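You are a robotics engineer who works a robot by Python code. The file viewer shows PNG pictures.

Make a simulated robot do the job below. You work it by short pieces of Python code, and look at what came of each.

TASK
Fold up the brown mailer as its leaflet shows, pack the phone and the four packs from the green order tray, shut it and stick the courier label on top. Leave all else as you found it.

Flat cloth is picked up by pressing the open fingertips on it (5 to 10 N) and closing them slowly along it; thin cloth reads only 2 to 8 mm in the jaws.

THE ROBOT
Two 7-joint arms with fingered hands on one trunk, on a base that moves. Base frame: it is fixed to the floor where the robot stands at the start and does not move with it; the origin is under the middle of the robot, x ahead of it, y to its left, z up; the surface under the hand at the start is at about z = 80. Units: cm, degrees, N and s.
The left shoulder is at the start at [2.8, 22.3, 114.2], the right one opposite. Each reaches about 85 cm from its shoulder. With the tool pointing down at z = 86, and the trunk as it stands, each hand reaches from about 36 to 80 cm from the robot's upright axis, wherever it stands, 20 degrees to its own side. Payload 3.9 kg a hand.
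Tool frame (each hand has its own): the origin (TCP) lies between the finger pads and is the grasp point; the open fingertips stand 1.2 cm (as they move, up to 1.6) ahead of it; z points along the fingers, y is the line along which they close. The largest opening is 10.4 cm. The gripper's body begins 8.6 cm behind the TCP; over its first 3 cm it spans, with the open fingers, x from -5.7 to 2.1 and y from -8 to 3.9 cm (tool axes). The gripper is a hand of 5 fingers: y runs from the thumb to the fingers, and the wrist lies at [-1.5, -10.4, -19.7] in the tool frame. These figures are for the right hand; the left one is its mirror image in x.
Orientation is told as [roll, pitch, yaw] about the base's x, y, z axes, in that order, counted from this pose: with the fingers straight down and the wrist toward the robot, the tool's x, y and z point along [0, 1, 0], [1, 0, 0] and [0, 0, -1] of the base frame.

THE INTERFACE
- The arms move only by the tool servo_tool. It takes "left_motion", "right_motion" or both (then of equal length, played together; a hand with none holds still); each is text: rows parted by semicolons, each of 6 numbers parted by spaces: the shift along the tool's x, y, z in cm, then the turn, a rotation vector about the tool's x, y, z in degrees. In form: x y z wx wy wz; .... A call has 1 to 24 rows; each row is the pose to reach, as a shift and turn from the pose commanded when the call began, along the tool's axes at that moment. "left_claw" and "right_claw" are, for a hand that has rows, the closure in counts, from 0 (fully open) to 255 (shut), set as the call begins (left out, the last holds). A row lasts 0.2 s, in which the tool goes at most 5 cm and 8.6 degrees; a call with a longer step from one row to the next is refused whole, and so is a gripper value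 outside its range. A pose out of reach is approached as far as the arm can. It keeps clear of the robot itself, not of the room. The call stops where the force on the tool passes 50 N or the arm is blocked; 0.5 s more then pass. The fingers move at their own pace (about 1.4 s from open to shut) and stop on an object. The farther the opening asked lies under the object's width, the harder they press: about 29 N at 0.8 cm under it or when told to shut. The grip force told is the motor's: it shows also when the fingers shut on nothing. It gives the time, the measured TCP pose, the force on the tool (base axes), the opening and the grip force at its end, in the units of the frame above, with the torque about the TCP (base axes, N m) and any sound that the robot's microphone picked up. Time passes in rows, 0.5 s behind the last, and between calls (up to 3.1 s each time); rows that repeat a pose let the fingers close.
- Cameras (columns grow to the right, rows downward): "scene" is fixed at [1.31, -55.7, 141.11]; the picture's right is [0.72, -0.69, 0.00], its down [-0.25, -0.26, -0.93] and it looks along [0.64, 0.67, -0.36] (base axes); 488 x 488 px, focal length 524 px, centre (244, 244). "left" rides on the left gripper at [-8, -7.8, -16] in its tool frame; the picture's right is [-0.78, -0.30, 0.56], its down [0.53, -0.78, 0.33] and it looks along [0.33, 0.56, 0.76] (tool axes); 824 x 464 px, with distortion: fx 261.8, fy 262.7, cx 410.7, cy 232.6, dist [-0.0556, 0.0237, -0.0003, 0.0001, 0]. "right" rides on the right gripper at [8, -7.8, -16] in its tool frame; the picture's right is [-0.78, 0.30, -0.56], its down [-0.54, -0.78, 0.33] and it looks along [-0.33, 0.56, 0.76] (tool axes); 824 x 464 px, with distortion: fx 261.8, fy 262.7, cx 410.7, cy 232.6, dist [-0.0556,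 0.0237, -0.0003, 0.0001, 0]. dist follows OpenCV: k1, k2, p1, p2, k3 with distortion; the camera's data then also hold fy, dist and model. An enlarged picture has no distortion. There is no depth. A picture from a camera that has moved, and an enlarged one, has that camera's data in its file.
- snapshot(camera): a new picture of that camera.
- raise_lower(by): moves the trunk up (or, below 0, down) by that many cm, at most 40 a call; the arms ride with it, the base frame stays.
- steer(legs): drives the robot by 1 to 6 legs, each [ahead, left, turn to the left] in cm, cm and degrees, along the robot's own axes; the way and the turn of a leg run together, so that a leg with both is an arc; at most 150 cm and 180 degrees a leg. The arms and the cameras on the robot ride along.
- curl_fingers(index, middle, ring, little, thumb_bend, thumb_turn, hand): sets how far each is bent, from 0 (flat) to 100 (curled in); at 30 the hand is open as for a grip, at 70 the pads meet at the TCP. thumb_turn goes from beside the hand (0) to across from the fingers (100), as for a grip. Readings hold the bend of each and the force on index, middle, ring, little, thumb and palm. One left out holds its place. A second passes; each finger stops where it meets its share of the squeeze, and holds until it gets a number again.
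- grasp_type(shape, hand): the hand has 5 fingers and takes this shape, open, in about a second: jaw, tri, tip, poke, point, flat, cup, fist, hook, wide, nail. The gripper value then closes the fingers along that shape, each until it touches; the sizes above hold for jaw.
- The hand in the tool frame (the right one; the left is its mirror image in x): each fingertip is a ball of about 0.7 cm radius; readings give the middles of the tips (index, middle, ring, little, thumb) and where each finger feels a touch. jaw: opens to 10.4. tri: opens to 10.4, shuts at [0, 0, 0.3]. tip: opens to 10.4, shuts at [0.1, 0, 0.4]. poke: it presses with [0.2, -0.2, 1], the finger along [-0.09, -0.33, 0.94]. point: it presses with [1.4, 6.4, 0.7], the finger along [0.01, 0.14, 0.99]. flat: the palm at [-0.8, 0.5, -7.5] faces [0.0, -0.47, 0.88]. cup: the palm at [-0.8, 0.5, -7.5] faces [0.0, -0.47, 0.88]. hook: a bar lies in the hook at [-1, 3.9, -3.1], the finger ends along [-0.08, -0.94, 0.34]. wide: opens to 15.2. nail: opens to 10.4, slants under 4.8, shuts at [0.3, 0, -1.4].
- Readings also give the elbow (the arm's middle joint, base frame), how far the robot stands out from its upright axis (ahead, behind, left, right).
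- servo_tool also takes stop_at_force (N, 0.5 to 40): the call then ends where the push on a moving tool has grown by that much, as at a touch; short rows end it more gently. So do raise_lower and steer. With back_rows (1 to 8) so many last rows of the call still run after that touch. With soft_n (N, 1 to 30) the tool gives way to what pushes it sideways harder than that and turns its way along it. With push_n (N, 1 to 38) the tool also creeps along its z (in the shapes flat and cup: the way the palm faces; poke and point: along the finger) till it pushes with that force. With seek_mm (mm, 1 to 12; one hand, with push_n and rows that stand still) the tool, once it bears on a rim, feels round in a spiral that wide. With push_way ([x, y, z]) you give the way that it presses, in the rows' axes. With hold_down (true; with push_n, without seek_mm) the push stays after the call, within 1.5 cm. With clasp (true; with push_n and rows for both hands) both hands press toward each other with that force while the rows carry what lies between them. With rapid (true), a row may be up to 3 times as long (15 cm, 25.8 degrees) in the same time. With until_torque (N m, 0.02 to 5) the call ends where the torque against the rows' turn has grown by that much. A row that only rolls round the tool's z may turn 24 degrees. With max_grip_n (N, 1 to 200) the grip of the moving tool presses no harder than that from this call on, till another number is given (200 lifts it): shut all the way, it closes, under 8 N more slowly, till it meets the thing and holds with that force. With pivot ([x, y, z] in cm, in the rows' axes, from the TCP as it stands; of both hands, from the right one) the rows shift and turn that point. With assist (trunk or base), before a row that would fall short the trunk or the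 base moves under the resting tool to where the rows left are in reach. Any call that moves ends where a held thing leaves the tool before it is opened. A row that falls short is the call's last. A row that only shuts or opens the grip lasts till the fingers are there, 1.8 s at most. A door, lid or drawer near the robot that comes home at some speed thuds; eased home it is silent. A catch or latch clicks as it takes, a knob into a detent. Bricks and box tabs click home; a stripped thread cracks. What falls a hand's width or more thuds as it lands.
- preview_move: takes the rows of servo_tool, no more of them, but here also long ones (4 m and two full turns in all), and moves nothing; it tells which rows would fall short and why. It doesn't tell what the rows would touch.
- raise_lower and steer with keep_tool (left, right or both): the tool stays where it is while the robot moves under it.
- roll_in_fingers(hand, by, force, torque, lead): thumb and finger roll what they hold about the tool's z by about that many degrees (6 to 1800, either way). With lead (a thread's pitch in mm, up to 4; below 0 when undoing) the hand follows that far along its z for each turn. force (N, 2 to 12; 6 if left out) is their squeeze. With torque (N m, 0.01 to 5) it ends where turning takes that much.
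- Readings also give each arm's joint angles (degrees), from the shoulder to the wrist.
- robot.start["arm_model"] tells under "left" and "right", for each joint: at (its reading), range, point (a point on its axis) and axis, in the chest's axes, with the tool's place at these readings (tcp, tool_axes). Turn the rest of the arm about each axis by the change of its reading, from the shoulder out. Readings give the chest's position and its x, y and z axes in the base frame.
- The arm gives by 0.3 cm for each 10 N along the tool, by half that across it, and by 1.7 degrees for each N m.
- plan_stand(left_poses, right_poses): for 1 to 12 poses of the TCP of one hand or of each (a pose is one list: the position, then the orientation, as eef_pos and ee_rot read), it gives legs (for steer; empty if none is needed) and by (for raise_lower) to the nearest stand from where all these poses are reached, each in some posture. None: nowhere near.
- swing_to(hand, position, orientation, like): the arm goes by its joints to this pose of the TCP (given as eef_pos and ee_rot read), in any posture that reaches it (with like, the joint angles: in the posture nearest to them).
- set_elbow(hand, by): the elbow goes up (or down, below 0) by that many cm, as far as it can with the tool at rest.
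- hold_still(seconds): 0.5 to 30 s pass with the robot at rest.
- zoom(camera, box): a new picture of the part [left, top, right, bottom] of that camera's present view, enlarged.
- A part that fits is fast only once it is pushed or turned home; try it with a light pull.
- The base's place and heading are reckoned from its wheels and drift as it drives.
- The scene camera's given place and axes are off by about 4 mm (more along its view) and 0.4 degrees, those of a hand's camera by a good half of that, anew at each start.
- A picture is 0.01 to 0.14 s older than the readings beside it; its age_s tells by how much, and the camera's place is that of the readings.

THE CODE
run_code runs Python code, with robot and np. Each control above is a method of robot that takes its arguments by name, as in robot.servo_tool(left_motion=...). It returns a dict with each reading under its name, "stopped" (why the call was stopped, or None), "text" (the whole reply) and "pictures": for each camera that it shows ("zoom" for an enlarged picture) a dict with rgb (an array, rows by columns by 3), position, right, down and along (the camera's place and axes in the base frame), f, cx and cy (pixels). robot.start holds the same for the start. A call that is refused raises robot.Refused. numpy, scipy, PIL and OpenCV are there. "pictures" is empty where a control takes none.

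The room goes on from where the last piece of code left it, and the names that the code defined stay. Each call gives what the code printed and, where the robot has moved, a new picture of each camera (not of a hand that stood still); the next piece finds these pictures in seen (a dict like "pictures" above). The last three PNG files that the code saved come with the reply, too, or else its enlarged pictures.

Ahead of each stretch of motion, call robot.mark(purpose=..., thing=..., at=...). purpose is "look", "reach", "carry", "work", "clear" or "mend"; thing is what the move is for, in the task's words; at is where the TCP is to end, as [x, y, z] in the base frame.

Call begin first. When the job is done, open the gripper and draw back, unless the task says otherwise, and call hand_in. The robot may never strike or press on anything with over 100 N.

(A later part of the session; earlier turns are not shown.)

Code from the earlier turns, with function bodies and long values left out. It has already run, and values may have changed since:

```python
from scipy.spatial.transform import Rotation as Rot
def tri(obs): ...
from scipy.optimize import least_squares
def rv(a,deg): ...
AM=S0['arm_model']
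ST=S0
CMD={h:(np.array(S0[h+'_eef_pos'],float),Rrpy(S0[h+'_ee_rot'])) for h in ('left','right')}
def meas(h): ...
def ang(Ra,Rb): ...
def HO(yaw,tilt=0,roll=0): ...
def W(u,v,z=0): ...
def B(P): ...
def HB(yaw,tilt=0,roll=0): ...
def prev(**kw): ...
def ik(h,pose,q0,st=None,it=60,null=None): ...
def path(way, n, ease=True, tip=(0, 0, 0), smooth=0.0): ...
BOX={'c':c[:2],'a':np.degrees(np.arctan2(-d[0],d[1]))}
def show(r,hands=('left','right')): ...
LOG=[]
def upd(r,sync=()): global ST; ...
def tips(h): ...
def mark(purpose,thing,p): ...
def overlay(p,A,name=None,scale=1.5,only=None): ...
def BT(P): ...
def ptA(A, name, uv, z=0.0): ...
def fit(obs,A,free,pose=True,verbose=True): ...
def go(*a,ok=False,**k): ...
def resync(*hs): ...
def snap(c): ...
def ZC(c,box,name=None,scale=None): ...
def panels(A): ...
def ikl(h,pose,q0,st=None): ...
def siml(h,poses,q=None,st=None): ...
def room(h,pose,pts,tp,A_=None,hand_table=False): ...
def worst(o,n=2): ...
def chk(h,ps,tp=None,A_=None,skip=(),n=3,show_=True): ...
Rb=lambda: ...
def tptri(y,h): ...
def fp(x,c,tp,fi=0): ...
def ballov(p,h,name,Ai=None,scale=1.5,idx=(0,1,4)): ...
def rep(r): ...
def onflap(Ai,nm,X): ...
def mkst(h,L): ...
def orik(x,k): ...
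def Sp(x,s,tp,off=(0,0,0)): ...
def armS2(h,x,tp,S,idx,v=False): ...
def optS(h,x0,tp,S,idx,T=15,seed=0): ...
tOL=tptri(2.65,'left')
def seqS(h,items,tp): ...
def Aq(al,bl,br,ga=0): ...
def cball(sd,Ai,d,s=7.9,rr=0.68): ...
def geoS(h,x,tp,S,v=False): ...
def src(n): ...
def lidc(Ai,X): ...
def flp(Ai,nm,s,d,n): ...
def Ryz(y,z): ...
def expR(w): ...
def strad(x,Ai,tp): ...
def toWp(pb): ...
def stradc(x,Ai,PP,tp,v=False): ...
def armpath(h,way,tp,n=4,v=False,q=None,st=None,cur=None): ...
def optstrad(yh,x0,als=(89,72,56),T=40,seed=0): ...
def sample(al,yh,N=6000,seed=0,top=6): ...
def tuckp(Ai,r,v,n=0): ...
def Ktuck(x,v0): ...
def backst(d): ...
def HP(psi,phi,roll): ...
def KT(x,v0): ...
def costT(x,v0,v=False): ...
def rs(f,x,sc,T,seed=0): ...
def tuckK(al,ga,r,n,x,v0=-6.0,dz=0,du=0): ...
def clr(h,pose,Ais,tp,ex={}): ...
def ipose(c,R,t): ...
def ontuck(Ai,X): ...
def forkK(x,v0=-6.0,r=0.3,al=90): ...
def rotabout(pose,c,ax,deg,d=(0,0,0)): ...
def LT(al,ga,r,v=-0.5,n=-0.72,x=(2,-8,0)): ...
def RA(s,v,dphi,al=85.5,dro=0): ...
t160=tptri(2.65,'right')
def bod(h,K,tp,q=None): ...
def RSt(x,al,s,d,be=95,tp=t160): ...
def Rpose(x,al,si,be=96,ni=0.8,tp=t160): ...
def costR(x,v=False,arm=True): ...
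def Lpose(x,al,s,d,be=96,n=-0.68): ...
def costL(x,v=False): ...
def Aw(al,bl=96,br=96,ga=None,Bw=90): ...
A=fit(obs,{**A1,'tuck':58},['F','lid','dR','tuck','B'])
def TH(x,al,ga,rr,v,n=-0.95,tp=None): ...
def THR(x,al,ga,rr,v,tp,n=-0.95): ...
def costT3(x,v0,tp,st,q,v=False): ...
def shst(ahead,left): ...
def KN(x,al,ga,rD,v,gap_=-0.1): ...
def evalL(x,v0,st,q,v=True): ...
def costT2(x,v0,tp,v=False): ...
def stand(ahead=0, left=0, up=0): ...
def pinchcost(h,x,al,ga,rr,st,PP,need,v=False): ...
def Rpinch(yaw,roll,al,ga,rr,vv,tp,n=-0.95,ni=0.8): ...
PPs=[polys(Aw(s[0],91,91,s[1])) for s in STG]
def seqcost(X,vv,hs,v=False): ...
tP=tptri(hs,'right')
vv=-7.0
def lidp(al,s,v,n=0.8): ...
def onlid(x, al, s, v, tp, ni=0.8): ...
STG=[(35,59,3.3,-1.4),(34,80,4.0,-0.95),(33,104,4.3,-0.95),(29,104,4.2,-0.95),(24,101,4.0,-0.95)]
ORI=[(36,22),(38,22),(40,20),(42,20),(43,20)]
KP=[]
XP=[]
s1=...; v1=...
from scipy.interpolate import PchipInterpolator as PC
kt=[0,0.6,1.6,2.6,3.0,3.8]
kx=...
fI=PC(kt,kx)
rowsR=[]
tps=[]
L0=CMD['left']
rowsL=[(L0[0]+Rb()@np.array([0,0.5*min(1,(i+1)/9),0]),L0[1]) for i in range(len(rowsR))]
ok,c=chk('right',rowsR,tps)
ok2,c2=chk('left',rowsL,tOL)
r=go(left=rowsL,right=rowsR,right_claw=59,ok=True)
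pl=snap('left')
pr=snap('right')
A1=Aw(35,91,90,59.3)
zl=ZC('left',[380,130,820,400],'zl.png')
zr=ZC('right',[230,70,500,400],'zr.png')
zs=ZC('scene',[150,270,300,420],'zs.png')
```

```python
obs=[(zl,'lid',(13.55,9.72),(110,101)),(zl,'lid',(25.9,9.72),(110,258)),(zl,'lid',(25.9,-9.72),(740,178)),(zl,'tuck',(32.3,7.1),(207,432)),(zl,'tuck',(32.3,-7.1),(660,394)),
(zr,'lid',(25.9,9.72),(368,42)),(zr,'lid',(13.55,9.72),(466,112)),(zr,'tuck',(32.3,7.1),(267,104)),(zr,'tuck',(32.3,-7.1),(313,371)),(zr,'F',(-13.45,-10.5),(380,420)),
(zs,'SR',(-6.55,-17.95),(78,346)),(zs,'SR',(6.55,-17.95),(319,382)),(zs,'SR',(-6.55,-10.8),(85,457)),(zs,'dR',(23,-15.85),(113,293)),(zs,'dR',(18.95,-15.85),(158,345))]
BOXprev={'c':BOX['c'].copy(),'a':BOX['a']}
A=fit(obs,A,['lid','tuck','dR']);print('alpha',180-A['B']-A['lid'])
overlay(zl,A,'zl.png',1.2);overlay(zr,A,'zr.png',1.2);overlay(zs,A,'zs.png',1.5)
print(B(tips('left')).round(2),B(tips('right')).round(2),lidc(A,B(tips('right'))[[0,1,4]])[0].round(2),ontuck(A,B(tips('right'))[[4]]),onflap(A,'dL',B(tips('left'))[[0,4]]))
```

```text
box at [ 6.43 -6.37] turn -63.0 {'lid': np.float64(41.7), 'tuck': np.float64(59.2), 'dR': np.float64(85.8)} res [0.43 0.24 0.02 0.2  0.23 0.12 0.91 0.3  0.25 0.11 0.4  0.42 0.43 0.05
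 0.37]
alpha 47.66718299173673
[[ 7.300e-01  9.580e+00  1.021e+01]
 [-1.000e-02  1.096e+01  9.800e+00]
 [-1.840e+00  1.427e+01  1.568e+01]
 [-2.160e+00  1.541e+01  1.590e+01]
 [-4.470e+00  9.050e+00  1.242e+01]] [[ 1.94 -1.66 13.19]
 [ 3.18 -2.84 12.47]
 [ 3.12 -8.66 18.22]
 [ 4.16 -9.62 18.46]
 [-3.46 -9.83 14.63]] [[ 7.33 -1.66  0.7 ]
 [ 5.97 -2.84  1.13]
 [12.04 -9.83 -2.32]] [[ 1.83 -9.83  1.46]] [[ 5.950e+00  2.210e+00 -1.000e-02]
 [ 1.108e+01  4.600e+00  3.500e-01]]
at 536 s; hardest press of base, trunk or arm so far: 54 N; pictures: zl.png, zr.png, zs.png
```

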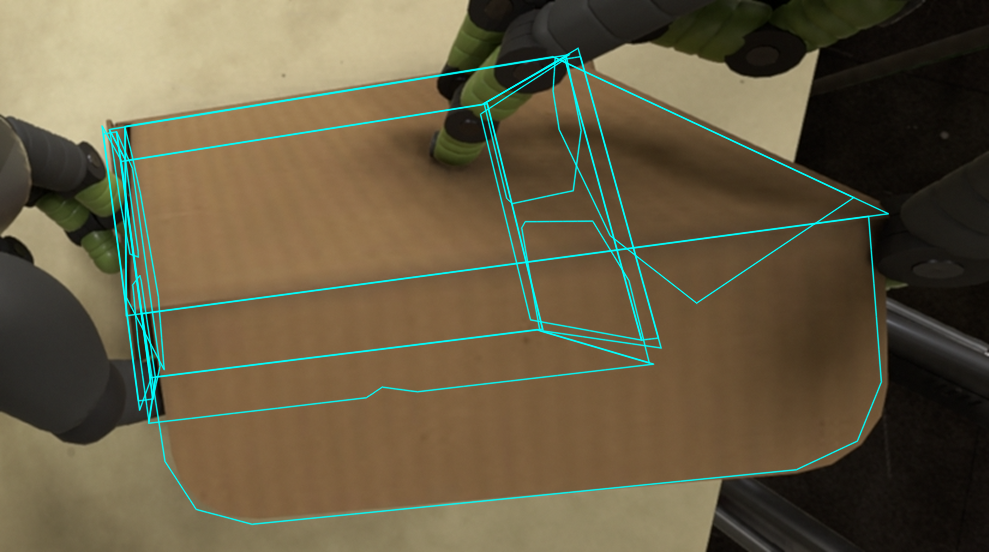

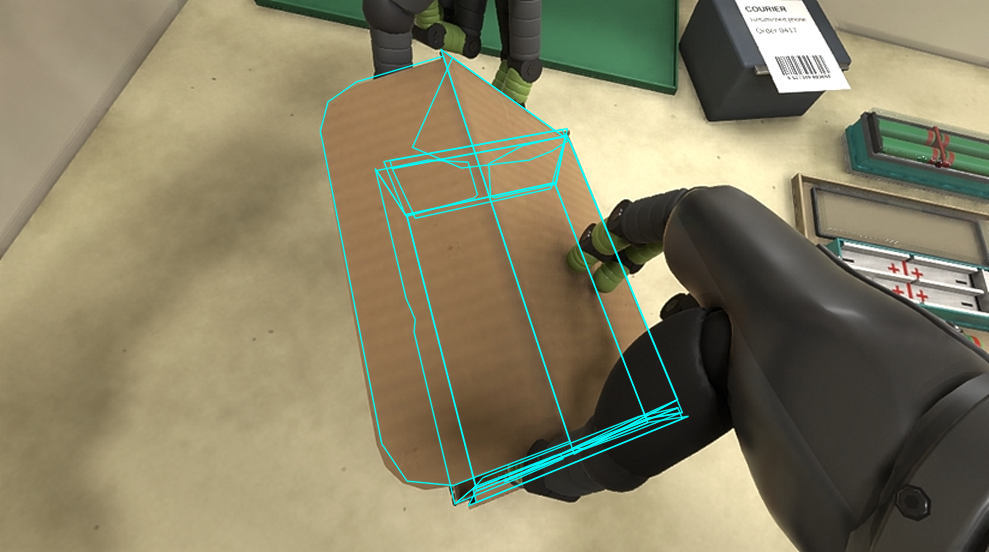

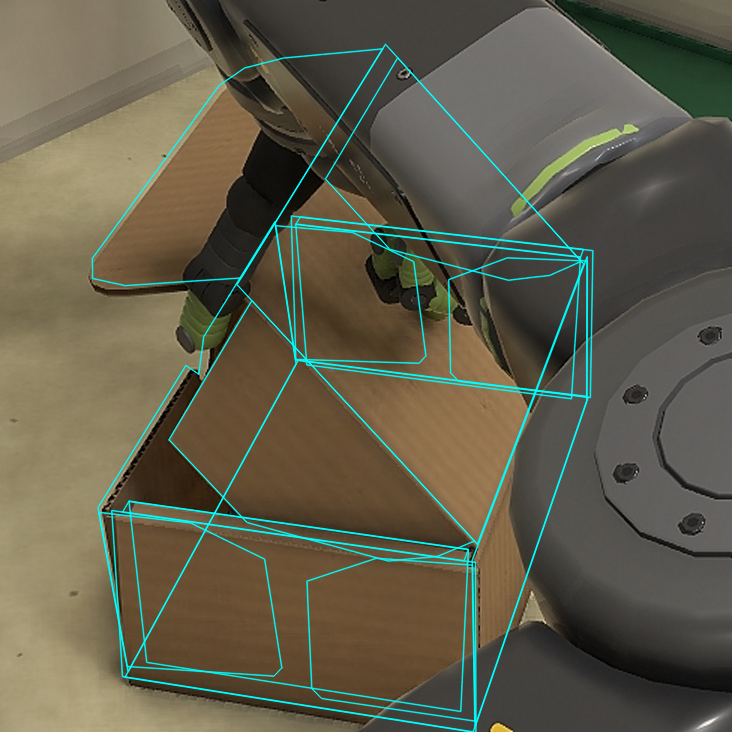

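```python
def stand2(ahead=0,left=0,turn=0):
    bx,by,bh=ST['robot x, y, heading'];o=np.array([bx,by,0]);Rz=rv([0,0,1],turn);h_=np.radians(bh)
    d=ahead*np.array([np.cos(h_),np.sin(h_),0])+left*np.array([-np.sin(h_),np.cos(h_),0])
    return {**ST,'chest position':(o+d+Rz@(np.array(ST['chest position'])-o)).tolist(),'chest axes':(Rz@np.array(ST['chest axes']).T).T.tolist()}
def two(ci,ct,roll,h='right'):
    # index ball at ci, thumb ball at ct (box frame); gives orientation and half separation
    d=np.array(ci)-np.array(ct);hs_=(np.sqrt(d@d-0.88**2-0.13**2)-0.05)/2;tp=tptri(round(hs_,2),h)
    s=least_squares(lambda x:Rb().T@HB(x[0],x[1],roll)@(tp[0]-tp[4])-d,[40,0]);x=(s.x[0],s.x[1],roll)
    return fp(x,ci,tp,0),x,tp
print(ST['robot x, y, heading'],ST['stands out'])
s_=least_squares(lambda x:Rot.from_matrix(HB(*x)@CMD['right'][1].T).as_rotvec(),[40,0,20]);print('R now',s_.x.round(1))
s_=least_squares(lambda x:Rot.from_matrix(HB(*x)@CMD['left'][1].T).as_rotvec(),[20,-20,-20]);print('L now',s_.x.round(1))
ST2=[(35,59,3.3,-1.5,6.7,-7.3),(34,80,4.0,-0.95,6.5,-7.3),(33,104,4.3,-0.95,6.2,-7.3),(29,104,4.2,-0.95,6.2,-7.3),(24,101,4.0,-0.95,6.2,-7.3)]
Ks=[];tpl=[]
for al,ga,rr,n,s,vt in ST2:
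    K,x,tp=two(lidp(al,s,-1.7),tuckp(Aw(al,89,89,ga),rr,vt,n),18);Ks.append(K);tpl.append(tp)
    print((al,ga),np.round(x,1),'hs',tp[0,1],lidc(Aw(al),B(K[0]+tp[1]@K[1].T))[0].round(1),worst(clr('right',K,[Aw(al,90,88,ga)],tp,{'tuck':{'thumb':0.6},'lid':{'index':0.6,'middle':0.6}}),4))
for s in [(0,0,0),(0,0,10),(0,0,20),(-5,0,15)]:
    print(s);armpath('right',Ks,tpl[2],v=True,st=stand2(*s))
print(prev(right=path([CMD['right']]+Ks,16)))
```

```text
[3.31, -8.17, -21.2] [57.9, 43.8, 58.5, 28.8]
R now [ 46.5 -10.5  22. ]
L now [ 22.9 -26.  -19. ]
(35, 59) [ 22.9 -15.9  18. ] hs 5.3 [[ 5.8 -3.3  0.7]] lid/middle 0.3 tuck/thumb 1.1 dR/ringM 2.6 B/middle 5.0
(34, 80) [26.8 -3.1 18. ] hs 5.16 [[ 5.6 -3.2  0.8]] lid/middle 0.4 tuck/thumb 0.5 dR/ringM 1.5 F/thumb 3.8
(33, 104) [31.9  5.8 18. ] hs 4.82 [[ 5.1 -3.1  0.8]] tuck/thumbM 0.4 lid/index 0.4 dR/ringM 1.0 F/thumb 2.2
(29, 104) [33.2  8.6 18. ] hs 4.8 [[ 5.1 -3.1  0.8]] tuck/thumbM 0.3 lid/middle 0.4 dR/ringM 1.0 F/thumb 1.4
(24, 101) [34. 11. 18.] hs 4.84 [[ 5.1 -3.1  0.7]] tuck/thumbM 0.3 lid/middle 0.3 F/thumb 0.5 dR/ringM 1.0
(0, 0, 0)
      q [129 -23 -88  68 -92  79 -64] e3.1 m0 chest 5.9 bin/upper 18.1 el [ 16. -40.  33.]
      q [ 128  -23  -89   75 -104   83  -56] e4.8 m0 chest 3.5 bin/upper 18.0 el [ 16. -40.  32.]
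      q [ 123  -23  -87   80 -117   90  -55] e5.5 m0 chest 2.7 bin/upper 17.6 el [ 17. -39.  30.]
      q [ 134  -23  -97   83 -108   79  -50] e5.2 m0 chest 2.1 bin/upper 18.3 el [ 15. -40.  34.]
      q [ 120  -23  -89   84 -123   92  -53] e5.9 m0 chest 1.9 bin/upper 17.4 el [ 17. -39.  28.]
(0, 0, 10)
      q [128 -15 -90  76 -92  83 -60] e0.0 m7 chest 8.3 bin/upper 17.4 el [ 17. -36.  33.]
      q [132 -18 -95  80 -99  84 -54] e0.0 m4 chest 5.2 bin/upper 17.7 el [ 15. -36.  34.]
      q [ 134  -19  -99   85 -105   83  -51] e0.0 m3 chest 4.0 bin/upper 17.9 el [ 14. -36.  35.]
      q [ 134  -20 -100   86 -107   83  -49] e0.0 m2 chest 3.4 bin/upper 18.0 el [ 14. -36.  35.]
      q [ 135  -22 -101   87 -109   83  -47] e0.0 m1 chest 2.8 table/ring 17.5 el [ 13. -36.  35.]
(0, 0, 20)
      q [129  -3 -92  86 -93  86 -53] e0.0 m19 chest 10.9 bin/upper 17.6 el [ 20. -33.  34.]
      q [132  -7 -97  90 -99  87 -48] e0.0 m15 chest 8.1 bin/upper 18.0 el [ 17. -33.  35.]
      q [ 133   -9 -101   94 -105   87  -45] e0.0 m14 chest 6.8 bin/upper 18.1 el [ 17. -33.  35.]
      q [ 134  -10 -102   95 -107   88  -43] e0.0 m13 chest 6.3 bin/upper 18.3 el [ 16. -32.  35.]
      q [ 134  -12 -103   96 -109   88  -41] e0.0 m11 chest 5.8 table/ring 17.5 el [ 15. -32.  35.]
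(-5, 0, 15)
      q [126  -8 -92  74 -93  83 -65] e0.0 m15 chest 14.4 bin/upper 19.9 el [ 16. -38.  32.]
      q [ 129  -11  -97   80 -101   83  -58] e0.0 m12 chest 11.5 bin/upper 20.1 el [ 14. -37.  33.]
      q [ 131  -11 -102   85 -108   82  -54] e0.0 m11 chest 10.2 table/ring 19.4 el [ 13. -37.  34.]
      q [ 131  -12 -103   86 -110   82  -52] e0.0 m10 chest 9.6 table/ring 18.5 el [ 13. -37.  34.]
      q [ 131  -13 -104   87 -112   82  -50] e0.0 m9 chest 9.1 table/ring 17.5 el [ 12. -37.  34.]
right hand would fall short: row 4, 5, 6, 7, 8, 9, 10, 11, 12, 13, 14, 15, 16 (row 4: the arm would meet the robot's body; short by 0.4 cm and 3.0 degrees; no clear posture reaches the last pose from here; it does with the base 0.0 cm ahead and 10.0 to the left; it does with the tool turned by [13.0, 4.0, 5.0] degrees about the base axes; with assist the robot looks for a place from which the rows are in reach)
right fingertips at the last pose, as now bent (base frame): [[57.0, 5.4, 90.5], [56.2, 3.9, 89.9], [49.1, 3.8, 94.0], [48.4, 2.7, 94.3], [48.0, 8.9, 88.6]]
at 536 s; hardest press of base, trunk or arm so far: 54 N; pictures: scene
```

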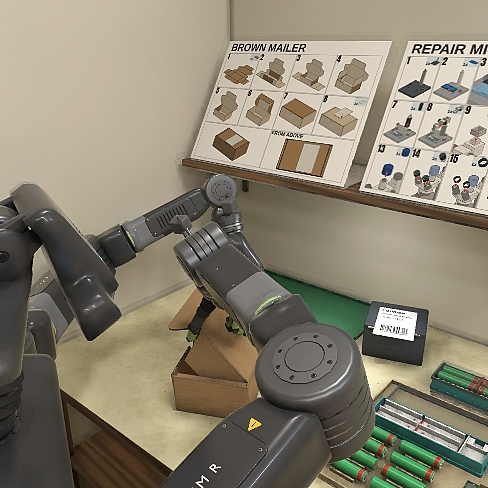

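```python
LAB4r=ZC('right',[468,45,598,150],'a.png');LAB4s=ZC('scene',[355,290,435,370],'b.png');LAB4l=ZC('left',[250,0,390,90],'c.png')
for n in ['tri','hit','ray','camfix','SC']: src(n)
print([(np.round(r['robot x, y, heading'],1).tolist()) for i,r in enumerate(LOG) if 'robot x, y, heading' in r and (i==0 or r['robot x, y, heading']!=LOG[i-1].get('robot x, y, heading'))][:20])
for n in ['LAB3l','LAB3r','LAB2','LAB2r','LABV']:
    x=globals()[n];print(n,type(x),(BT(np.array(x['position'])).round(1),x['rgb'].shape) if isinstance(x,dict) else len(x))
```

```text
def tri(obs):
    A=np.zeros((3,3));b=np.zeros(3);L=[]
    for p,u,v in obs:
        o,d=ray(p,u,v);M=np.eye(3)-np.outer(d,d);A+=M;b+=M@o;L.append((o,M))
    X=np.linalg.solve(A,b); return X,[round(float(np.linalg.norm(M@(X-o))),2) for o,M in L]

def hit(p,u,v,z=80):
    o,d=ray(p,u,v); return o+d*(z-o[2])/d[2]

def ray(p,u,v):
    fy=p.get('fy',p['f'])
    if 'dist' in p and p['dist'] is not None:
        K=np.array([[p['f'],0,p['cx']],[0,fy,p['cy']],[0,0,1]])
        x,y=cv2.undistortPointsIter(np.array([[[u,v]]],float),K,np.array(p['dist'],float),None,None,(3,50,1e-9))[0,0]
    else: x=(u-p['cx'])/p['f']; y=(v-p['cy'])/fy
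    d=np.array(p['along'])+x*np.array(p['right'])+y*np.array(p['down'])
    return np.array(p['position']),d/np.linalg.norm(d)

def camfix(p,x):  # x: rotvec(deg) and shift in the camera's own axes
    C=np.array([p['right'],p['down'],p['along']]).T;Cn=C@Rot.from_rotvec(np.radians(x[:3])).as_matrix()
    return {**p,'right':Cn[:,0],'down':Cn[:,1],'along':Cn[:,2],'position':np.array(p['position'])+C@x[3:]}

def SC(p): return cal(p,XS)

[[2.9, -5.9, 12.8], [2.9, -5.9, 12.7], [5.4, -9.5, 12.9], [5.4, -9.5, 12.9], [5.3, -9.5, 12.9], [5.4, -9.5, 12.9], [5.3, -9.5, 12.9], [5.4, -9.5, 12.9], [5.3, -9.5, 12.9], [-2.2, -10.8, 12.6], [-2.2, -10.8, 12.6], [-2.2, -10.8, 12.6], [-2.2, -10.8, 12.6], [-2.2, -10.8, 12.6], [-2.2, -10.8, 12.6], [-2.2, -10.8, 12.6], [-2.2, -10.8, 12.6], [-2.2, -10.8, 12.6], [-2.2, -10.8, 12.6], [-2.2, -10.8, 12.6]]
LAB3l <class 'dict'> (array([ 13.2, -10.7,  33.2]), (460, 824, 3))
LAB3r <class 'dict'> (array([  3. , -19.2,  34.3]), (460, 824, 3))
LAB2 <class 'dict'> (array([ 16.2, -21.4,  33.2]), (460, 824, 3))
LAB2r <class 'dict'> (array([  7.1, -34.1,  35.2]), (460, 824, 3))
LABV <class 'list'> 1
at 536 s; hardest press of base, trunk or arm so far: 54 N; pictures: a.png, b.png, c.png
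```

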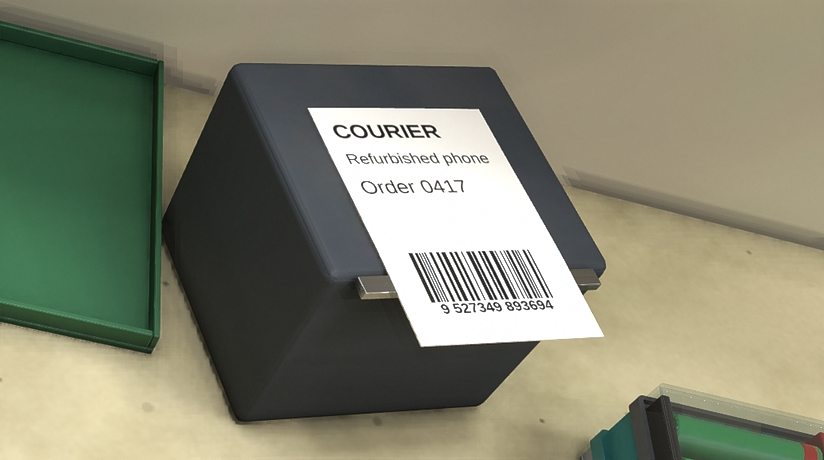

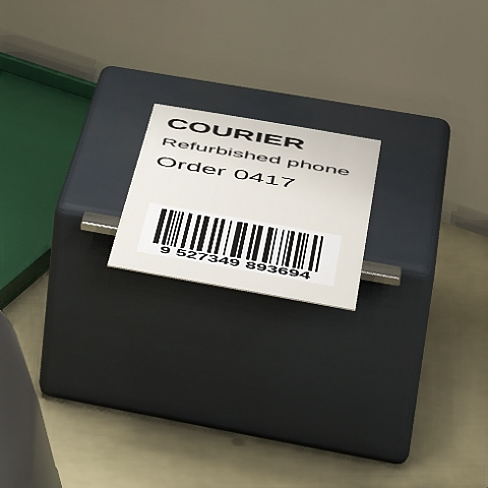

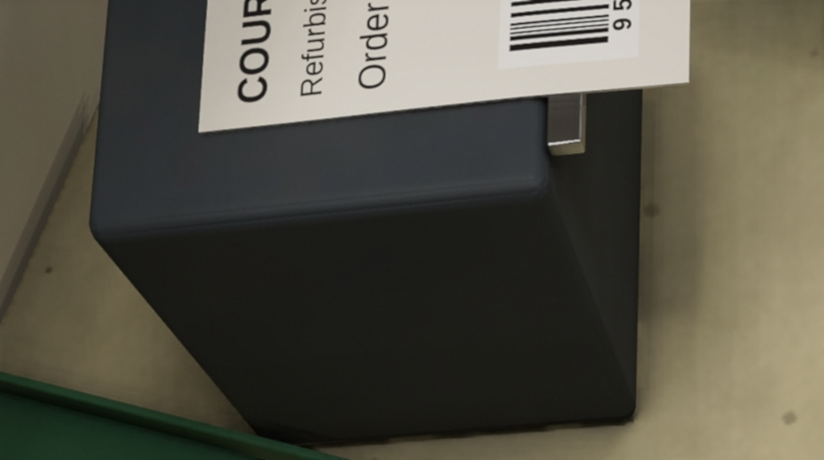

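```python
LP={'TL':[(LAB4r,308,108),(LAB4s,153,103),(LAB4l,199,132)],'TR':[(LAB4r,480,110),(LAB4s,381,140)],'BL':[(LAB4r,421,347),(LAB4s,107,265),(LAB4l,689,82)],'BR':[(LAB4r,604,335),(LAB4s,356,311)],
'barL':[(LAB4r,362,294),(LAB4s,81,222),(LAB4l,584,141)],'barR':[(LAB4r,600,285),(LAB4s,400,274)]}
LX={}
for k,o in LP.items():
    X,e=tri(o);LX[k]=X;print(k,X.round(2),BT(X).round(2),e, (BT(tri([o[0],o[2]])[0]).round(2) if len(o)>2 else ''))
for p_,q_ in [('BL','TL'),('BR','TR'),('BR','BL'),('TR','TL'),('barR','barL')]:
    d=LX[q_]-LX[p_];print(p_,q_,np.linalg.norm(d).round(2),np.degrees(np.arctan2(d[1],d[0])).round(1))
hs_=[];last=None
for r in LOG:
    if 'robot x, y, heading' in r:
        x=np.round(r['robot x, y, heading'],0).tolist()
        if last is None or np.abs(np.array(x)-last).max()>1.5: hs_.append(x);last=np.array(x)
print(hs_)
```

```text
TL [91.21 -4.96 87.37] [ 38.52 -21.37   7.37] [0.14, 0.11, 0.12] [ 37.94 -21.05   7.75]
TR [ 94.65 -11.84  87.27] [ 41.31 -28.53   7.27] [0.08, 0.08] 
BL [80.89 -9.75 87.32] [ 27.8  -25.19   7.32] [0.16, 0.12, 0.12] [ 27.48 -24.88   7.6 ]
BR [ 84.38 -16.61  87.16] [ 30.65 -32.34   7.16] [0.03, 0.03] 
barL [82.56 -7.64 87.3 ] [ 29.66 -23.24   7.3 ] [0.23, 0.16, 0.18] [ 29.1  -22.77   7.79]
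barR [ 87.02 -16.61  87.23] [ 33.28 -32.59   7.23] [0.15, 0.15] 
BL TL 11.38 24.9
BR TR 11.32 24.9
BR BL 7.7 117.0
TR TL 7.69 116.5
barR barL 10.02 116.4
[[3.0, -6.0, 13.0], [5.0, -10.0, 13.0], [-2.0, -11.0, 13.0], [11.0, -11.0, -21.0], [3.0, -8.0, -21.0]]
at 536 s; hardest press of base, trunk or arm so far: 54 N; pictures: none, as the robot has not moved
```

```python
def xof(h):
    return least_squares(lambda x:Rot.from_matrix(HB(*x)@CMD[h][1].T).as_rotvec(),[30,0,0]).x
al0=180-A['B']-A['lid']
x0=xof('right');ci0=B(CMD['right'][0]+CMD['right'][1]@tP[0]);print('cmd index',lidc(A,ci0)[0])
kt=[0,0.4,0.8,2.2];kx=np.array([[*x0,al0,7.25,-1.55,0.65],[48,-10,22,al0-1,7.1,-1.65,0.68],[48.5,-10,22,43,6.85,-1.7,0.7],[47,-12,21,34,6.25,-1.7,0.72]])
fI=PC(kt,kx);rowsR=[];tps=[]
for t in np.arange(0.2,2.21,0.2):
    x=fI(t);y=min(5.5,4.7+t*3.7);tp=tptri(round(y,2),'right');K=onlid(x[:3],x[3],x[4],x[5],tp,x[6]);rowsR.append(K);tps.append(tp)
    Ai=Aw(x[3],91,87,59.3);cl=clr('right',K,[Ai],tp,{'lid':{'index':0.6,'middle':0.6}})
    print('%.1f'%t,x.round(1),B(K[0]+K[1]@tp[0]).round(1),B(K[0]+K[1]@tp[4]).round(1),worst(cl,3))
print(chk('right',rowsR,tps))
tL=tptri(2.65,'left')
KL=fp((24,-23,-7),(0.6,12.9,10.8),tL,0)
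rowsL=path([CMD['left'],KL],6,tip=tL[0]);rowsL+=[KL]*(len(rowsR)-6)
for i in (0,1,2,3,5): print(B(rowsL[i][0]+rowsL[i][1]@tL[4]).round(1),worst(clr('left',rowsL[i],[Aw(fI(0.2*i+.2)[3],88,87,59.3)],tL),3))
print(worst(clr('left',KL,[Aw(a_,88,87,59.3) for a_ in (34,24,12,0)],tL),3))
print(chk('left',rowsL,tL))
qL=siml('left',rowsL)[-1][0];qR=siml('right',rowsR)[-1][0]
for turn in (0,7,14,20):
    st=stand2(0,0,turn);print(turn)
    armpath('left',[KL],tL,v=True,q=qL,st=st,cur=KL);armpath('right',[rowsR[-1]],tps[-1],v=True,q=qR,st=st,cur=rowsR[-1])
    qL=ik('left',KL,qL,st)[0];qR=ik('right',rowsR[-1],qR,st)[0]
```

```text
cmd index [[ 7.08412326 -1.57570387  0.87372313]]
0.2 [ 47.4 -10.2  22.   47.4   7.2  -1.6   0.7] [ 2.1 -1.6 13. ] [ -4.  -10.6  14.6] lid/thumbM 0.1 tuck/thumbM 0.2 dR/thumbM 0.7
0.4 [ 48.  -10.   22.   46.7   7.1  -1.6   0.7] [ 2.1 -1.6 12.9] [ -4.  -10.8  14.5] lid/thumbM 0.1 tuck/thumbM 0.3 dR/thumbM 0.7
0.6 [ 48.3 -10.   22.   45.    7.   -1.7   0.7] [ 2.  -1.7 12.7] [ -4.  -10.8  14.3] lid/thumbM 0.1 tuck/thumbM 0.3 dR/thumbM 0.5
0.8 [ 48.5 -10.   22.   43.    6.8  -1.7   0.7] [ 1.9 -1.7 12.5] [ -4.1 -10.9  14.1] lid/thumbM 0.0 tuck/thumbM 0.4 dR/thumbM 0.4
1.0 [ 48.5 -10.   22.   41.5   6.7  -1.7   0.7] [ 1.9 -1.7 12.3] [ -4.1 -10.9  13.9] lid/thumbM -0.0 dR/thumbM 0.4 tuck/thumbM 0.4
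1.2 [ 48.4 -10.2  21.9  40.    6.6  -1.7   0.7] [ 1.8 -1.7 12.1] [ -4.2 -10.9  13.7] lid/thumbM -0.0 dR/thumbM 0.3 tuck/thumbM 0.4
1.4 [ 48.3 -10.4  21.8  38.6   6.6  -1.7   0.7] [ 1.8 -1.7 11.9] [ -4.2 -10.9  13.6] lid/thumbM -0.0 dR/thumbM 0.3 tuck/thumbM 0.4
1.6 [ 48.2 -10.7  21.6  37.2   6.5  -1.7   0.7] [ 1.7 -1.7 11.8] [ -4.3 -10.9  13.5] lid/thumbM 0.0 dR/thumb 0.3 tuck/thumbM 0.4
1.8 [ 47.9 -11.1  21.5  36.    6.4  -1.7   0.7] [ 1.7 -1.7 11.6] [ -4.3 -10.8  13.4] lid/thumb 0.0 dR/thumb 0.3 tuck/thumb 0.4
2.0 [ 47.5 -11.5  21.2  34.9   6.3  -1.7   0.7] [ 1.7 -1.7 11.5] [ -4.4 -10.8  13.4] lid/thumb -0.1 dR/thumb 0.2 tuck/thumb 0.4
2.2 [ 47.  -12.   21.   34.    6.2  -1.7   0.7] [ 1.7 -1.7 11.4] [ -4.4 -10.7  13.3] lid/thumb -0.1 dR/thumb 0.2 tuck/thumb 0.3
  chk right l [126 -16 -89  77 -93  68 -87] e0.0 sw -107 el [ 33 -32 112] bin/elbow 16.4 bin/upper 16.5 btray/littleP 19.2
  chk right m [124 -17 -87  77 -95  70 -87] e0.0 sw -104 el [ 34 -32 111] bin/elbow 16.0 btray/littleP 19.2 btray2/littleP 19.7
(np.True_, np.float64(16.03026404605831))
[-4.4  9.3 12.6] dL/index -0.9 tuck/thumbM -0.1 lid/indexM -0.0
[-4.4  9.8 12.7] dL/index -0.4 tuck/thumbM 0.2 lid/indexM 0.5
[-4.4 10.4 12.7] dL/thumb 0.3 tuck/thumbM 0.5 lid/index 1.0
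[-4.4 11.1 12.8] dL/thumb 0.7 tuck/thumbM 1.0 lid/thumbM 1.5
[-4.3 12.  12.9] dL/thumb 1.4 lid/thumbM 1.7 tuck/thumbM 1.7
lid/thumb 1.3 dL/thumb 1.3 tuck/thumb 1.7
  chk left l [ 111   66  -73   74   94 -100   -2] e0.0 sw 72 el [ 43  32 102] shelf/wrist 4.5 lwall/elbow 4.5 table/elbow 13.9
  chk left m [ 108   66  -69   74   92 -101   -2] e0.0 sw 70 el [ 43  31 102] shelf/wrist 4.5 lwall/elbow 4.6 table/elbow 13.7
(np.True_, np.float64(4.457271792211686))
0
      q [ 111   66  -73   74   94 -100   -2] e0.0 m15 lwall/elbow 4.6 shelf/wrist 5.2 el [-29.   1.  22.]
      q [126 -16 -89  77 -93  68 -87] e0.0 m6 chest 7.4 bin/upper 16.7 el [ 20. -41.  32.]
7
      q [111  54 -74  68  93 -99  -3] e0.0 m16 lwall/elbow 5.0 shelf/wrist 5.2 el [-29.  -0.  23.]
      q [126  -8 -91  84 -94  69 -81] e0.0 m14 chest 9.5 bin/upper 16.3 el [ 22. -40.  32.]
14
      q [111  42 -74  59  93 -97  -6] e0.0 m17 shelf/wrist 5.2 lwall/elbow 6.1 el [-28.  -1.  24.]
      q [127   0 -92  91 -95  70 -76] e0.0 m23 chest 10.9 bin/upper 16.2 el [ 24. -38.  33.]
20
      q [112  30 -75  50  93 -97 -10] e0.0 m18 shelf/wrist 5.2 lwall/elbow 7.8 el [-27.  -3.  24.]
      q [128   7 -94  97 -96  72 -72] e0.0 m30 chest 11.7 bin/elbow 16.1 el [ 25. -36.  33.]
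at 536 s; hardest press of base, trunk or arm so far: 54 N; pictures: scene
```

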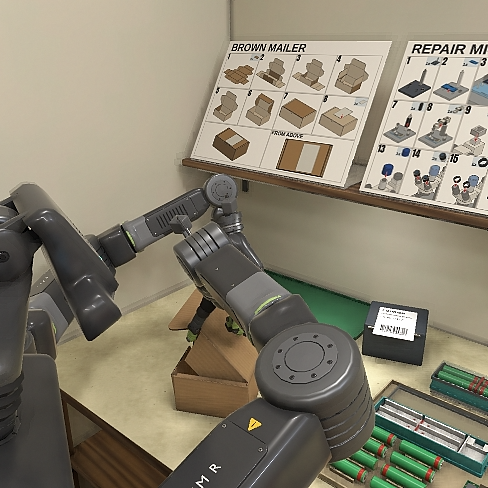

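```python
kx=np.array([[*x0,al0,7.2,-1.58,0.75],[51,-10.5,22,al0-1,7.05,-1.65,0.72],[54,-11.5,22,43,6.8,-1.7,0.72],[55,-16,21,34,6.15,-1.7,0.72]])
fI=PC(kt,kx);rowsR=[];tps=[]
for t in np.arange(0.2,2.21,0.2):
    x=fI(t);y=min(5.5,4.7+t*3.7);tp=tptri(round(y,2),'right');K=onlid(x[:3],x[3],x[4],x[5],tp,x[6]);rowsR.append(K);tps.append(tp)
    Ai=Aw(x[3],91,87,59.3);cl=clr('right',K,[Ai],tp,{'lid':{'index':0.6,'middle':0.6}})
    print('%.1f'%t,B(K[0]+K[1]@tp[0]).round(1),B(K[0]+K[1]@tp[4]).round(1),worst(cl,3))
ok,c=chk('right',rowsR,tps);assert ok and c>2
mark('mend','brown mailer lid',rowsR[-1][0])
r=go(left=rowsL,right=rowsR,right_claw=20,ok=True);rep(r);print(r['stopped'],ST['left_finger forces'],ST['right_finger forces'])
pl=snap('left');pr=snap('right');A1=Aw(34,88,87,59.3)
ballov(pl,['left','right'],'l.png',A1);ballov(pr,['left','right'],'r.png',A1)
```

```text
0.2 [ 2.2 -1.6 13. ] [ -3.7 -10.8  14.7] lid/thumbM 0.1 tuck/thumbM 0.3 dR/thumbM 0.6
0.4 [ 2.1 -1.6 12.9] [ -3.4 -11.1  14.6] lid/thumbM 0.1 dR/thumbM 0.5 tuck/thumbM 0.5
0.6 [ 2.1 -1.7 12.7] [ -3.2 -11.3  14.4] lid/thumbM 0.3 dR/thumbM 0.5 tuck/thumbM 0.7
0.8 [ 2.  -1.7 12.5] [ -3.  -11.4  14.3] lid/index 0.3 dR/thumb 0.5 tuck/thumbM 0.9
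1.0 [ 1.9 -1.7 12.3] [ -3.  -11.5  14.2] lid/index 0.3 dR/thumb 0.5 tuck/thumb 1.0
1.2 [ 1.9 -1.7 12.1] [ -2.9 -11.5  14.1] lid/index 0.3 dR/thumb 0.5 tuck/thumb 1.1
1.4 [ 1.8 -1.7 11.9] [ -2.9 -11.5  14. ] lid/index 0.3 dR/thumb 0.6 tuck/thumb 1.1
1.6 [ 1.8 -1.7 11.7] [ -2.9 -11.5  14. ] lid/index 0.3 dR/thumb 0.7 tuck/thumb 1.2
1.8 [ 1.8 -1.7 11.6] [ -2.8 -11.5  14. ] lid/index 0.3 dR/thumb 0.7 tuck/thumb 1.3
2.0 [ 1.8 -1.7 11.5] [ -2.8 -11.5  14. ] lid/index 0.3 dR/thumb 0.8 tuck/thumb 1.4
2.2 [ 1.8 -1.7 11.3] [ -2.7 -11.5  14. ] lid/index 0.3 dR/thumb 0.8 tuck/thumb 1.4
  chk right l [ 123  -15  -87   73  -86   67 -103] e0.0 sw -102 el [ 34 -33 110] bin/elbow 15.0 btray2/littleP 18.7 btray/littleP 18.8
  chk right m [ 121  -15  -84   73  -89   70 -103] e0.0 sw -98 el [ 34 -33 109] bin/elbow 14.6 btray2/littleP 18.7 btray/littleP 18.8
  [left off [ 0.18 -0.19 -0.11] 0.1 deg]
  [right off [-0.04  0.3   0.28] 1.1 deg]
t 539.0 stopped=None
 L box[-1.66 12.97 11.96] rot[-7.6, 22.8, -36.8] F[1.1, -0.4, 0.1] T[-0.01, 0.03, -0.02] open 3.80 grip 0.1 ff[0.0, 0.0, 0.0, 0.1, 0.0, 0.1]
    q[ 109   66  -70   74   93 -101   -2] elbow[43.16, 31.25, 101.73]
 R box[-0.27 -6.67 13.06] rot[22.3, 14.0, 3.0] F[1.0, 0.1, 3.5] T[0.07, -0.25, -0.03] open 9.42 grip 0.1 ff[4.3, 0.2, 0.0, 0.1, 0.1, 0.0]
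    q[ 124  -15  -86   74  -87   67 -102] elbow[33.56, -33.2, 110.31]
 extra {'right_touch': [[0.98, 5.55, 0.89], None, None, None, None], "left joints allow a turn about the tool's z of": [50.0, -120.0], "right joints allow a turn about the tool's z of": [10.0, -50.0], 'hardest press of base, trunk or arm so far': '54 N', 'stops so far': 1}
[[-0.91, 2.59, 0.4], [0.87, 2.58, 0.41], [2.53, -0.72, -5.53], [3.57, -0.83, -6.13], [0.02, -2.87, 0.29]] [[0.89, 5.52, 0.42], [-0.92, 5.5, 0.37], [-2.44, -0.72, -5.51], [-3.66, -0.84, -6.26], [0.03, -5.64, 0.27]]
[[ 0.82 12.89 10.7 ]
 [-4.23 11.97 12.8 ]] [[  1.49  -1.53  11.68]
 [ -3.09 -11.43  14.19]] None [[0.98, 5.55, 0.89], None, None, None, None]
mean F box [0.93 0.72 0.1 ] [0.45 0.9  3.5 ]
None [0.0, 0.0, 0.0, 0.1, 0.0, 0.1] [4.3, 0.2, 0.0, 0.1, 0.1, 0.0]
at 539 s; hardest press of base, trunk or arm so far: 54 N; pictures: scene, right, left, l.png, r.png
```

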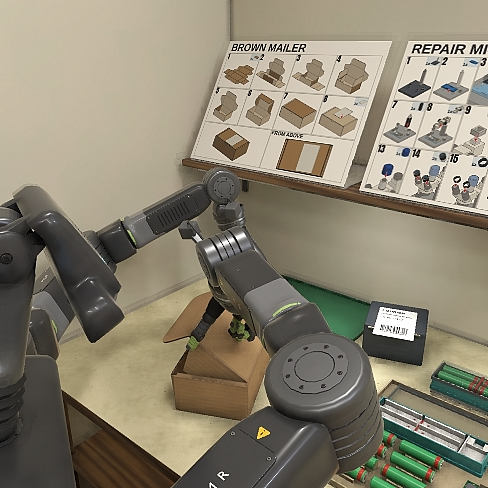

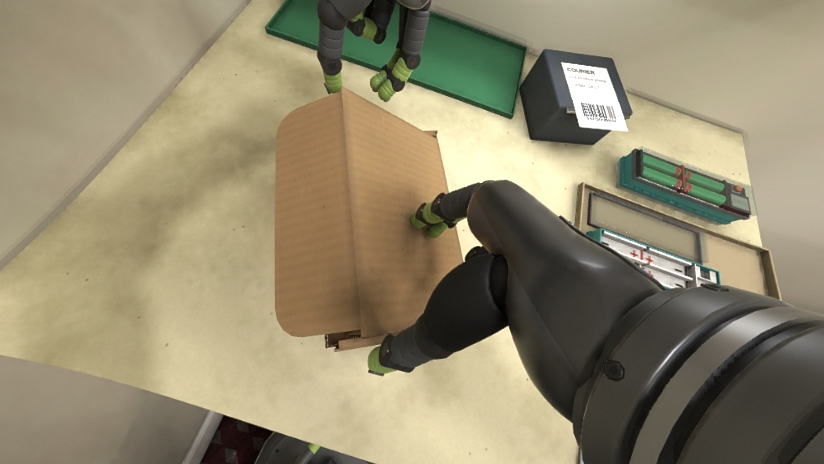

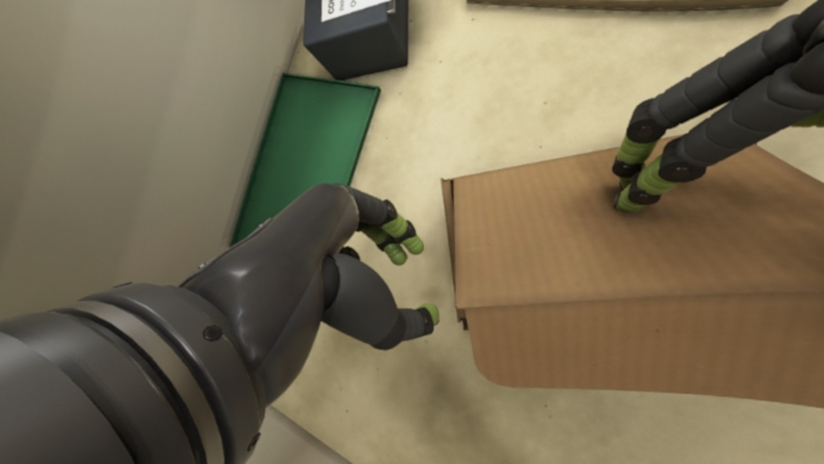

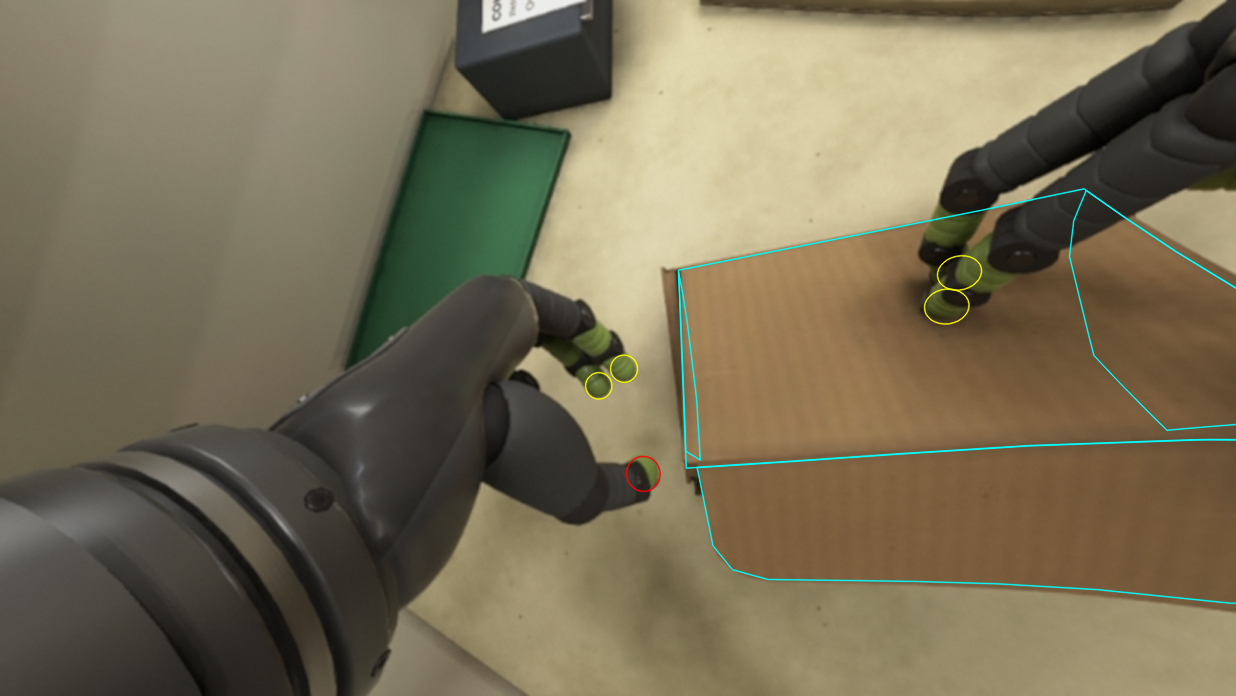

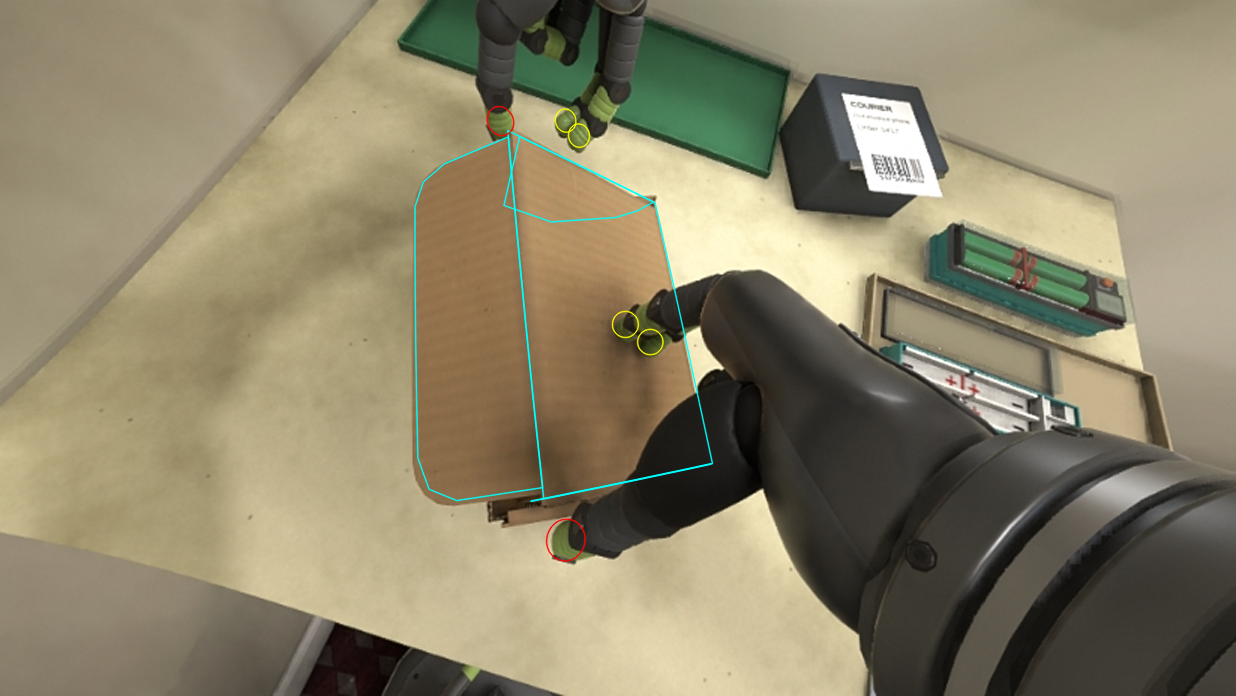

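```python
LF=(LX['BL']+LX['BR'])/2;LF[2]=87.45;la=np.radians(25.5);ld=np.array([np.cos(la),np.sin(la),0])
def allik(h,K,st,n=40,seed=0,tp=None):
    rng=np.random.default_rng(seed);rg=np.array(AM[h]['range']);out=[]
    for i in range(n):
        q0=np.array(ST[h+'_joint angles'],float);q0[:4]+=rng.normal(size=4)*20;q0[4:]=rng.uniform(rg[4:,0],rg[4:,1])*.8;q0=np.clip(q0,rg[:,0],rg[:,1])
        q,e,pts=ik(h,K,q0,st)
        if e<0.1:
            q,e,pts=ikl(h,K,q,st);mg=np.minimum(q-rg[:,0],rg[:,1]-q).min();o=room(h,K,pts,tp if tp is not None else t160)
            w=np.array(st['chest axes'])@(pts[5]-np.array(st['chest position']));o['chest']=max(w[0]-21,abs(w[1])-24)
            out.append((min(mg/3,min(o.values())),q.round().astype(int),round(mg),worst(o,2)))
    out.sort(key=lambda x:-x[0]);return out
for s in [(0,0,20),(3,0,20)]:
    st=stand2(*s);print(s)
    for nm,K in [('pick thumb up',(LF+ld*0.9,HO(25+180,-88))),('pick thumb up -30',(LF+ld*0.9,HO(-5+180,-88))),('pick thumb under',(LF+ld*0.9,HO(25,60))),
        ('place v',(W(0,-7,9.8),HB(90+180,-78))),('place u back',(W(5.2,-2.3,9.8),HB(150+180,-78))),('place u back under',(W(5.2,-2.3,12.8),HB(150,62)))]:
        o=allik('right',K,st,24);print('  ',nm,[(x[1].tolist(),x[2],x[3]) for x in o[:2]])
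```

```text
(0, 0, 20)
   pick thumb up [([111, 17, -105, 65, 74, -34, -144], 28, 'btray2/indexP -1.0 printer/indexM -0.8'), ([114, 16, -111, 65, -102, 32, 37], 36, 'btray2/indexP -1.0 printer/indexM -0.8')]
   pick thumb up -30 [([91, 2, -65, 57, 24, -71, -124], 25, 'printer/middleM -0.8 btray2/indexM 0.6'), ([118, 0, -123, 57, -112, 49, 80], 23, 'printer/middleM -0.8 btray2/indexM 0.6')]
   pick thumb under [([103, 22, -111, 68, 133, 33, -34], 31, 'btray2/wrist -2.0 printer/thumb -0.8'), ([110, 18, -125, 68, -43, -38, 156], 16, 'btray2/wrist -2.0 printer/thumb -0.8')]
   place v [([142, 2, -113, 116, 69, -49, -85], 25, 'chest 6.0 table/ring 14.7'), ([127, 7, -101, 116, 64, -65, -93], 28, 'chest 6.0 table/ring 14.7')]
   place u back [([126, 18, -114, 84, -35, 45, -51], 33, 'btray2/palm 9.4 btray/palm 10.0'), ([124, 19, -112, 84, -38, 46, -49], 35, 'btray2/palm 9.4 bin/elbow 9.4')]
   place u back under [([117, 19, -125, 78, 55, 55, 48], 22, 'btray2/wrist 3.1 btray/wrist 4.6'), ([114, 21, -120, 78, -131, -52, -129], 27, 'btray2/wrist 3.1 bin/elbow 4.4')]
(3, 0, 20)
   pick thumb up [([109, 20, -101, 74, 64, -40, -136], 36, 'btray2/indexP -1.0 printer/indexM -0.8'), ([116, 18, -113, 74, -110, 32, 49], 34, 'btray2/indexP -1.0 printer/indexM -0.8')]
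   pick thumb up -30 [([88, 3, -64, 66, 21, -77, -121], 26, 'printer/middleM -0.8 btray2/indexM 0.6'), ([122, 0, -124, 66, -114, 52, 88], 23, 'printer/middleM -0.8 btray2/indexM 0.6')]
   pick thumb under [([104, 24, -112, 76, 139, 38, -41], 25, 'btray2/wrist -2.0 printer/thumb -0.8'), ([114, 18, -130, 76, -37, -45, 153], 17, 'btray2/wrist -2.0 printer/thumb -0.8')]
   place v [([127, 4, -99, 118, 64, -68, -89], 26, 'chest 3.3 table/ring 14.7'), ([114, 5, -89, 118, 59, -80, -95], 26, 'chest 3.3 bin/elbow 12.1')]
   place u back [([129, 18, -116, 91, -35, 40, -48], 31, 'btray2/palm 9.4 btray/palm 10.0'), ([127, 19, -113, 91, -39, 41, -45], 34, 'btray2/palm 9.4 bin/elbow 9.5')]
   place u back under [([118, 20, -124, 86, 58, 51, 43], 23, 'btray2/wrist 3.1 btray/wrist 4.6'), ([118, 20, -125, 86, -121, -51, -138], 22, 'btray2/wrist 3.1 btray/wrist 4.6')]
at 539 s; hardest press of base, trunk or arm so far: 54 N; pictures: none, as the robot has not moved
```

```python
mark('work','brown mailer lid',CMD['right'][0])
cR=CMD['right'];mR=meas('right');mL=meas('left')
r=robot.steer(legs=[[0,0,20]],keep_tool='both');upd(r);print(r['stopped'],r.get('cut short'),r['robot x, y, heading']);show(r);resync('left','right')
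print((meas('right')[0]-mR[0]).round(2),ang(meas('right')[1],mR[1]),(meas('left')[0]-mL[0]).round(2));rep(r);print(ST['right_finger forces'])
pl=snap('left');pr=snap('right')
ballov(pl,['left','right'],'l.png',A1);ballov(pr,['left','right'],'r.png',A1)
```

```text
None None [3.21, -8.31, -1.8]
t 542.8 stopped=None
 L box[-1.39 12.79 11.98] rot[-7.6, 22.9, -37.1] F[-0.3, -0.5, -0.3] T[0.02, -0.04, 0.0] open 3.80 grip 0.0 ff[0.1, 0.0, 0.0, 0.0, 0.0, 0.1]
    q[110  30 -71  50  90 -98 -10] elbow[41.0, 27.53, 103.95]
 R box[ 0.09 -6.8  12.77] rot[22.0, 14.4, 3.0] F[1.2, -0.9, 2.7] T[0.05, -0.16, -0.05] open 9.36 grip 0.1 ff[2.1, 0.9, 0.0, 0.0, 0.0, 0.0]
    q[126  10 -92  94 -90  69 -87] elbow[40.75, -35.46, 111.76]
 extra {'right_touch': [[0.96, 5.51, 0.92], [-0.36, 5.73, 1.07], None, None, None], 'hardest press of base, trunk or arm so far': '54 N', 'stops so far': 1}
[ 0.09 -0.37 -0.29] 0.4999996344584982 [-0.01 -0.32  0.02]
[[-0.91, 2.59, 0.4], [0.87, 2.58, 0.41], [2.53, -0.72, -5.53], [3.57, -0.83, -6.13], [0.02, -2.87, 0.29]] [[0.93, 5.53, 0.36], [-0.92, 5.5, 0.37], [-2.44, -0.72, -5.51], [-3.66, -0.84, -6.26], [0.03, -5.64, 0.27]]
[[ 1.08 12.7  10.72]
 [-3.96 11.8  12.83]] [[  1.84  -1.63  11.41]
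 [ -2.72 -11.55  13.94]] None [[0.96, 5.51, 0.92], [-0.36, 5.73, 1.07], None, None, None]
mean F box [ 0.26 -0.52 -0.3 ] [1.4  0.53 2.7 ]
[2.1, 0.9, 0.0, 0.0, 0.0, 0.0]
at 543 s; hardest press of base, trunk or arm so far: 54 N; pictures: scene, right, left, l.png, r.png
```

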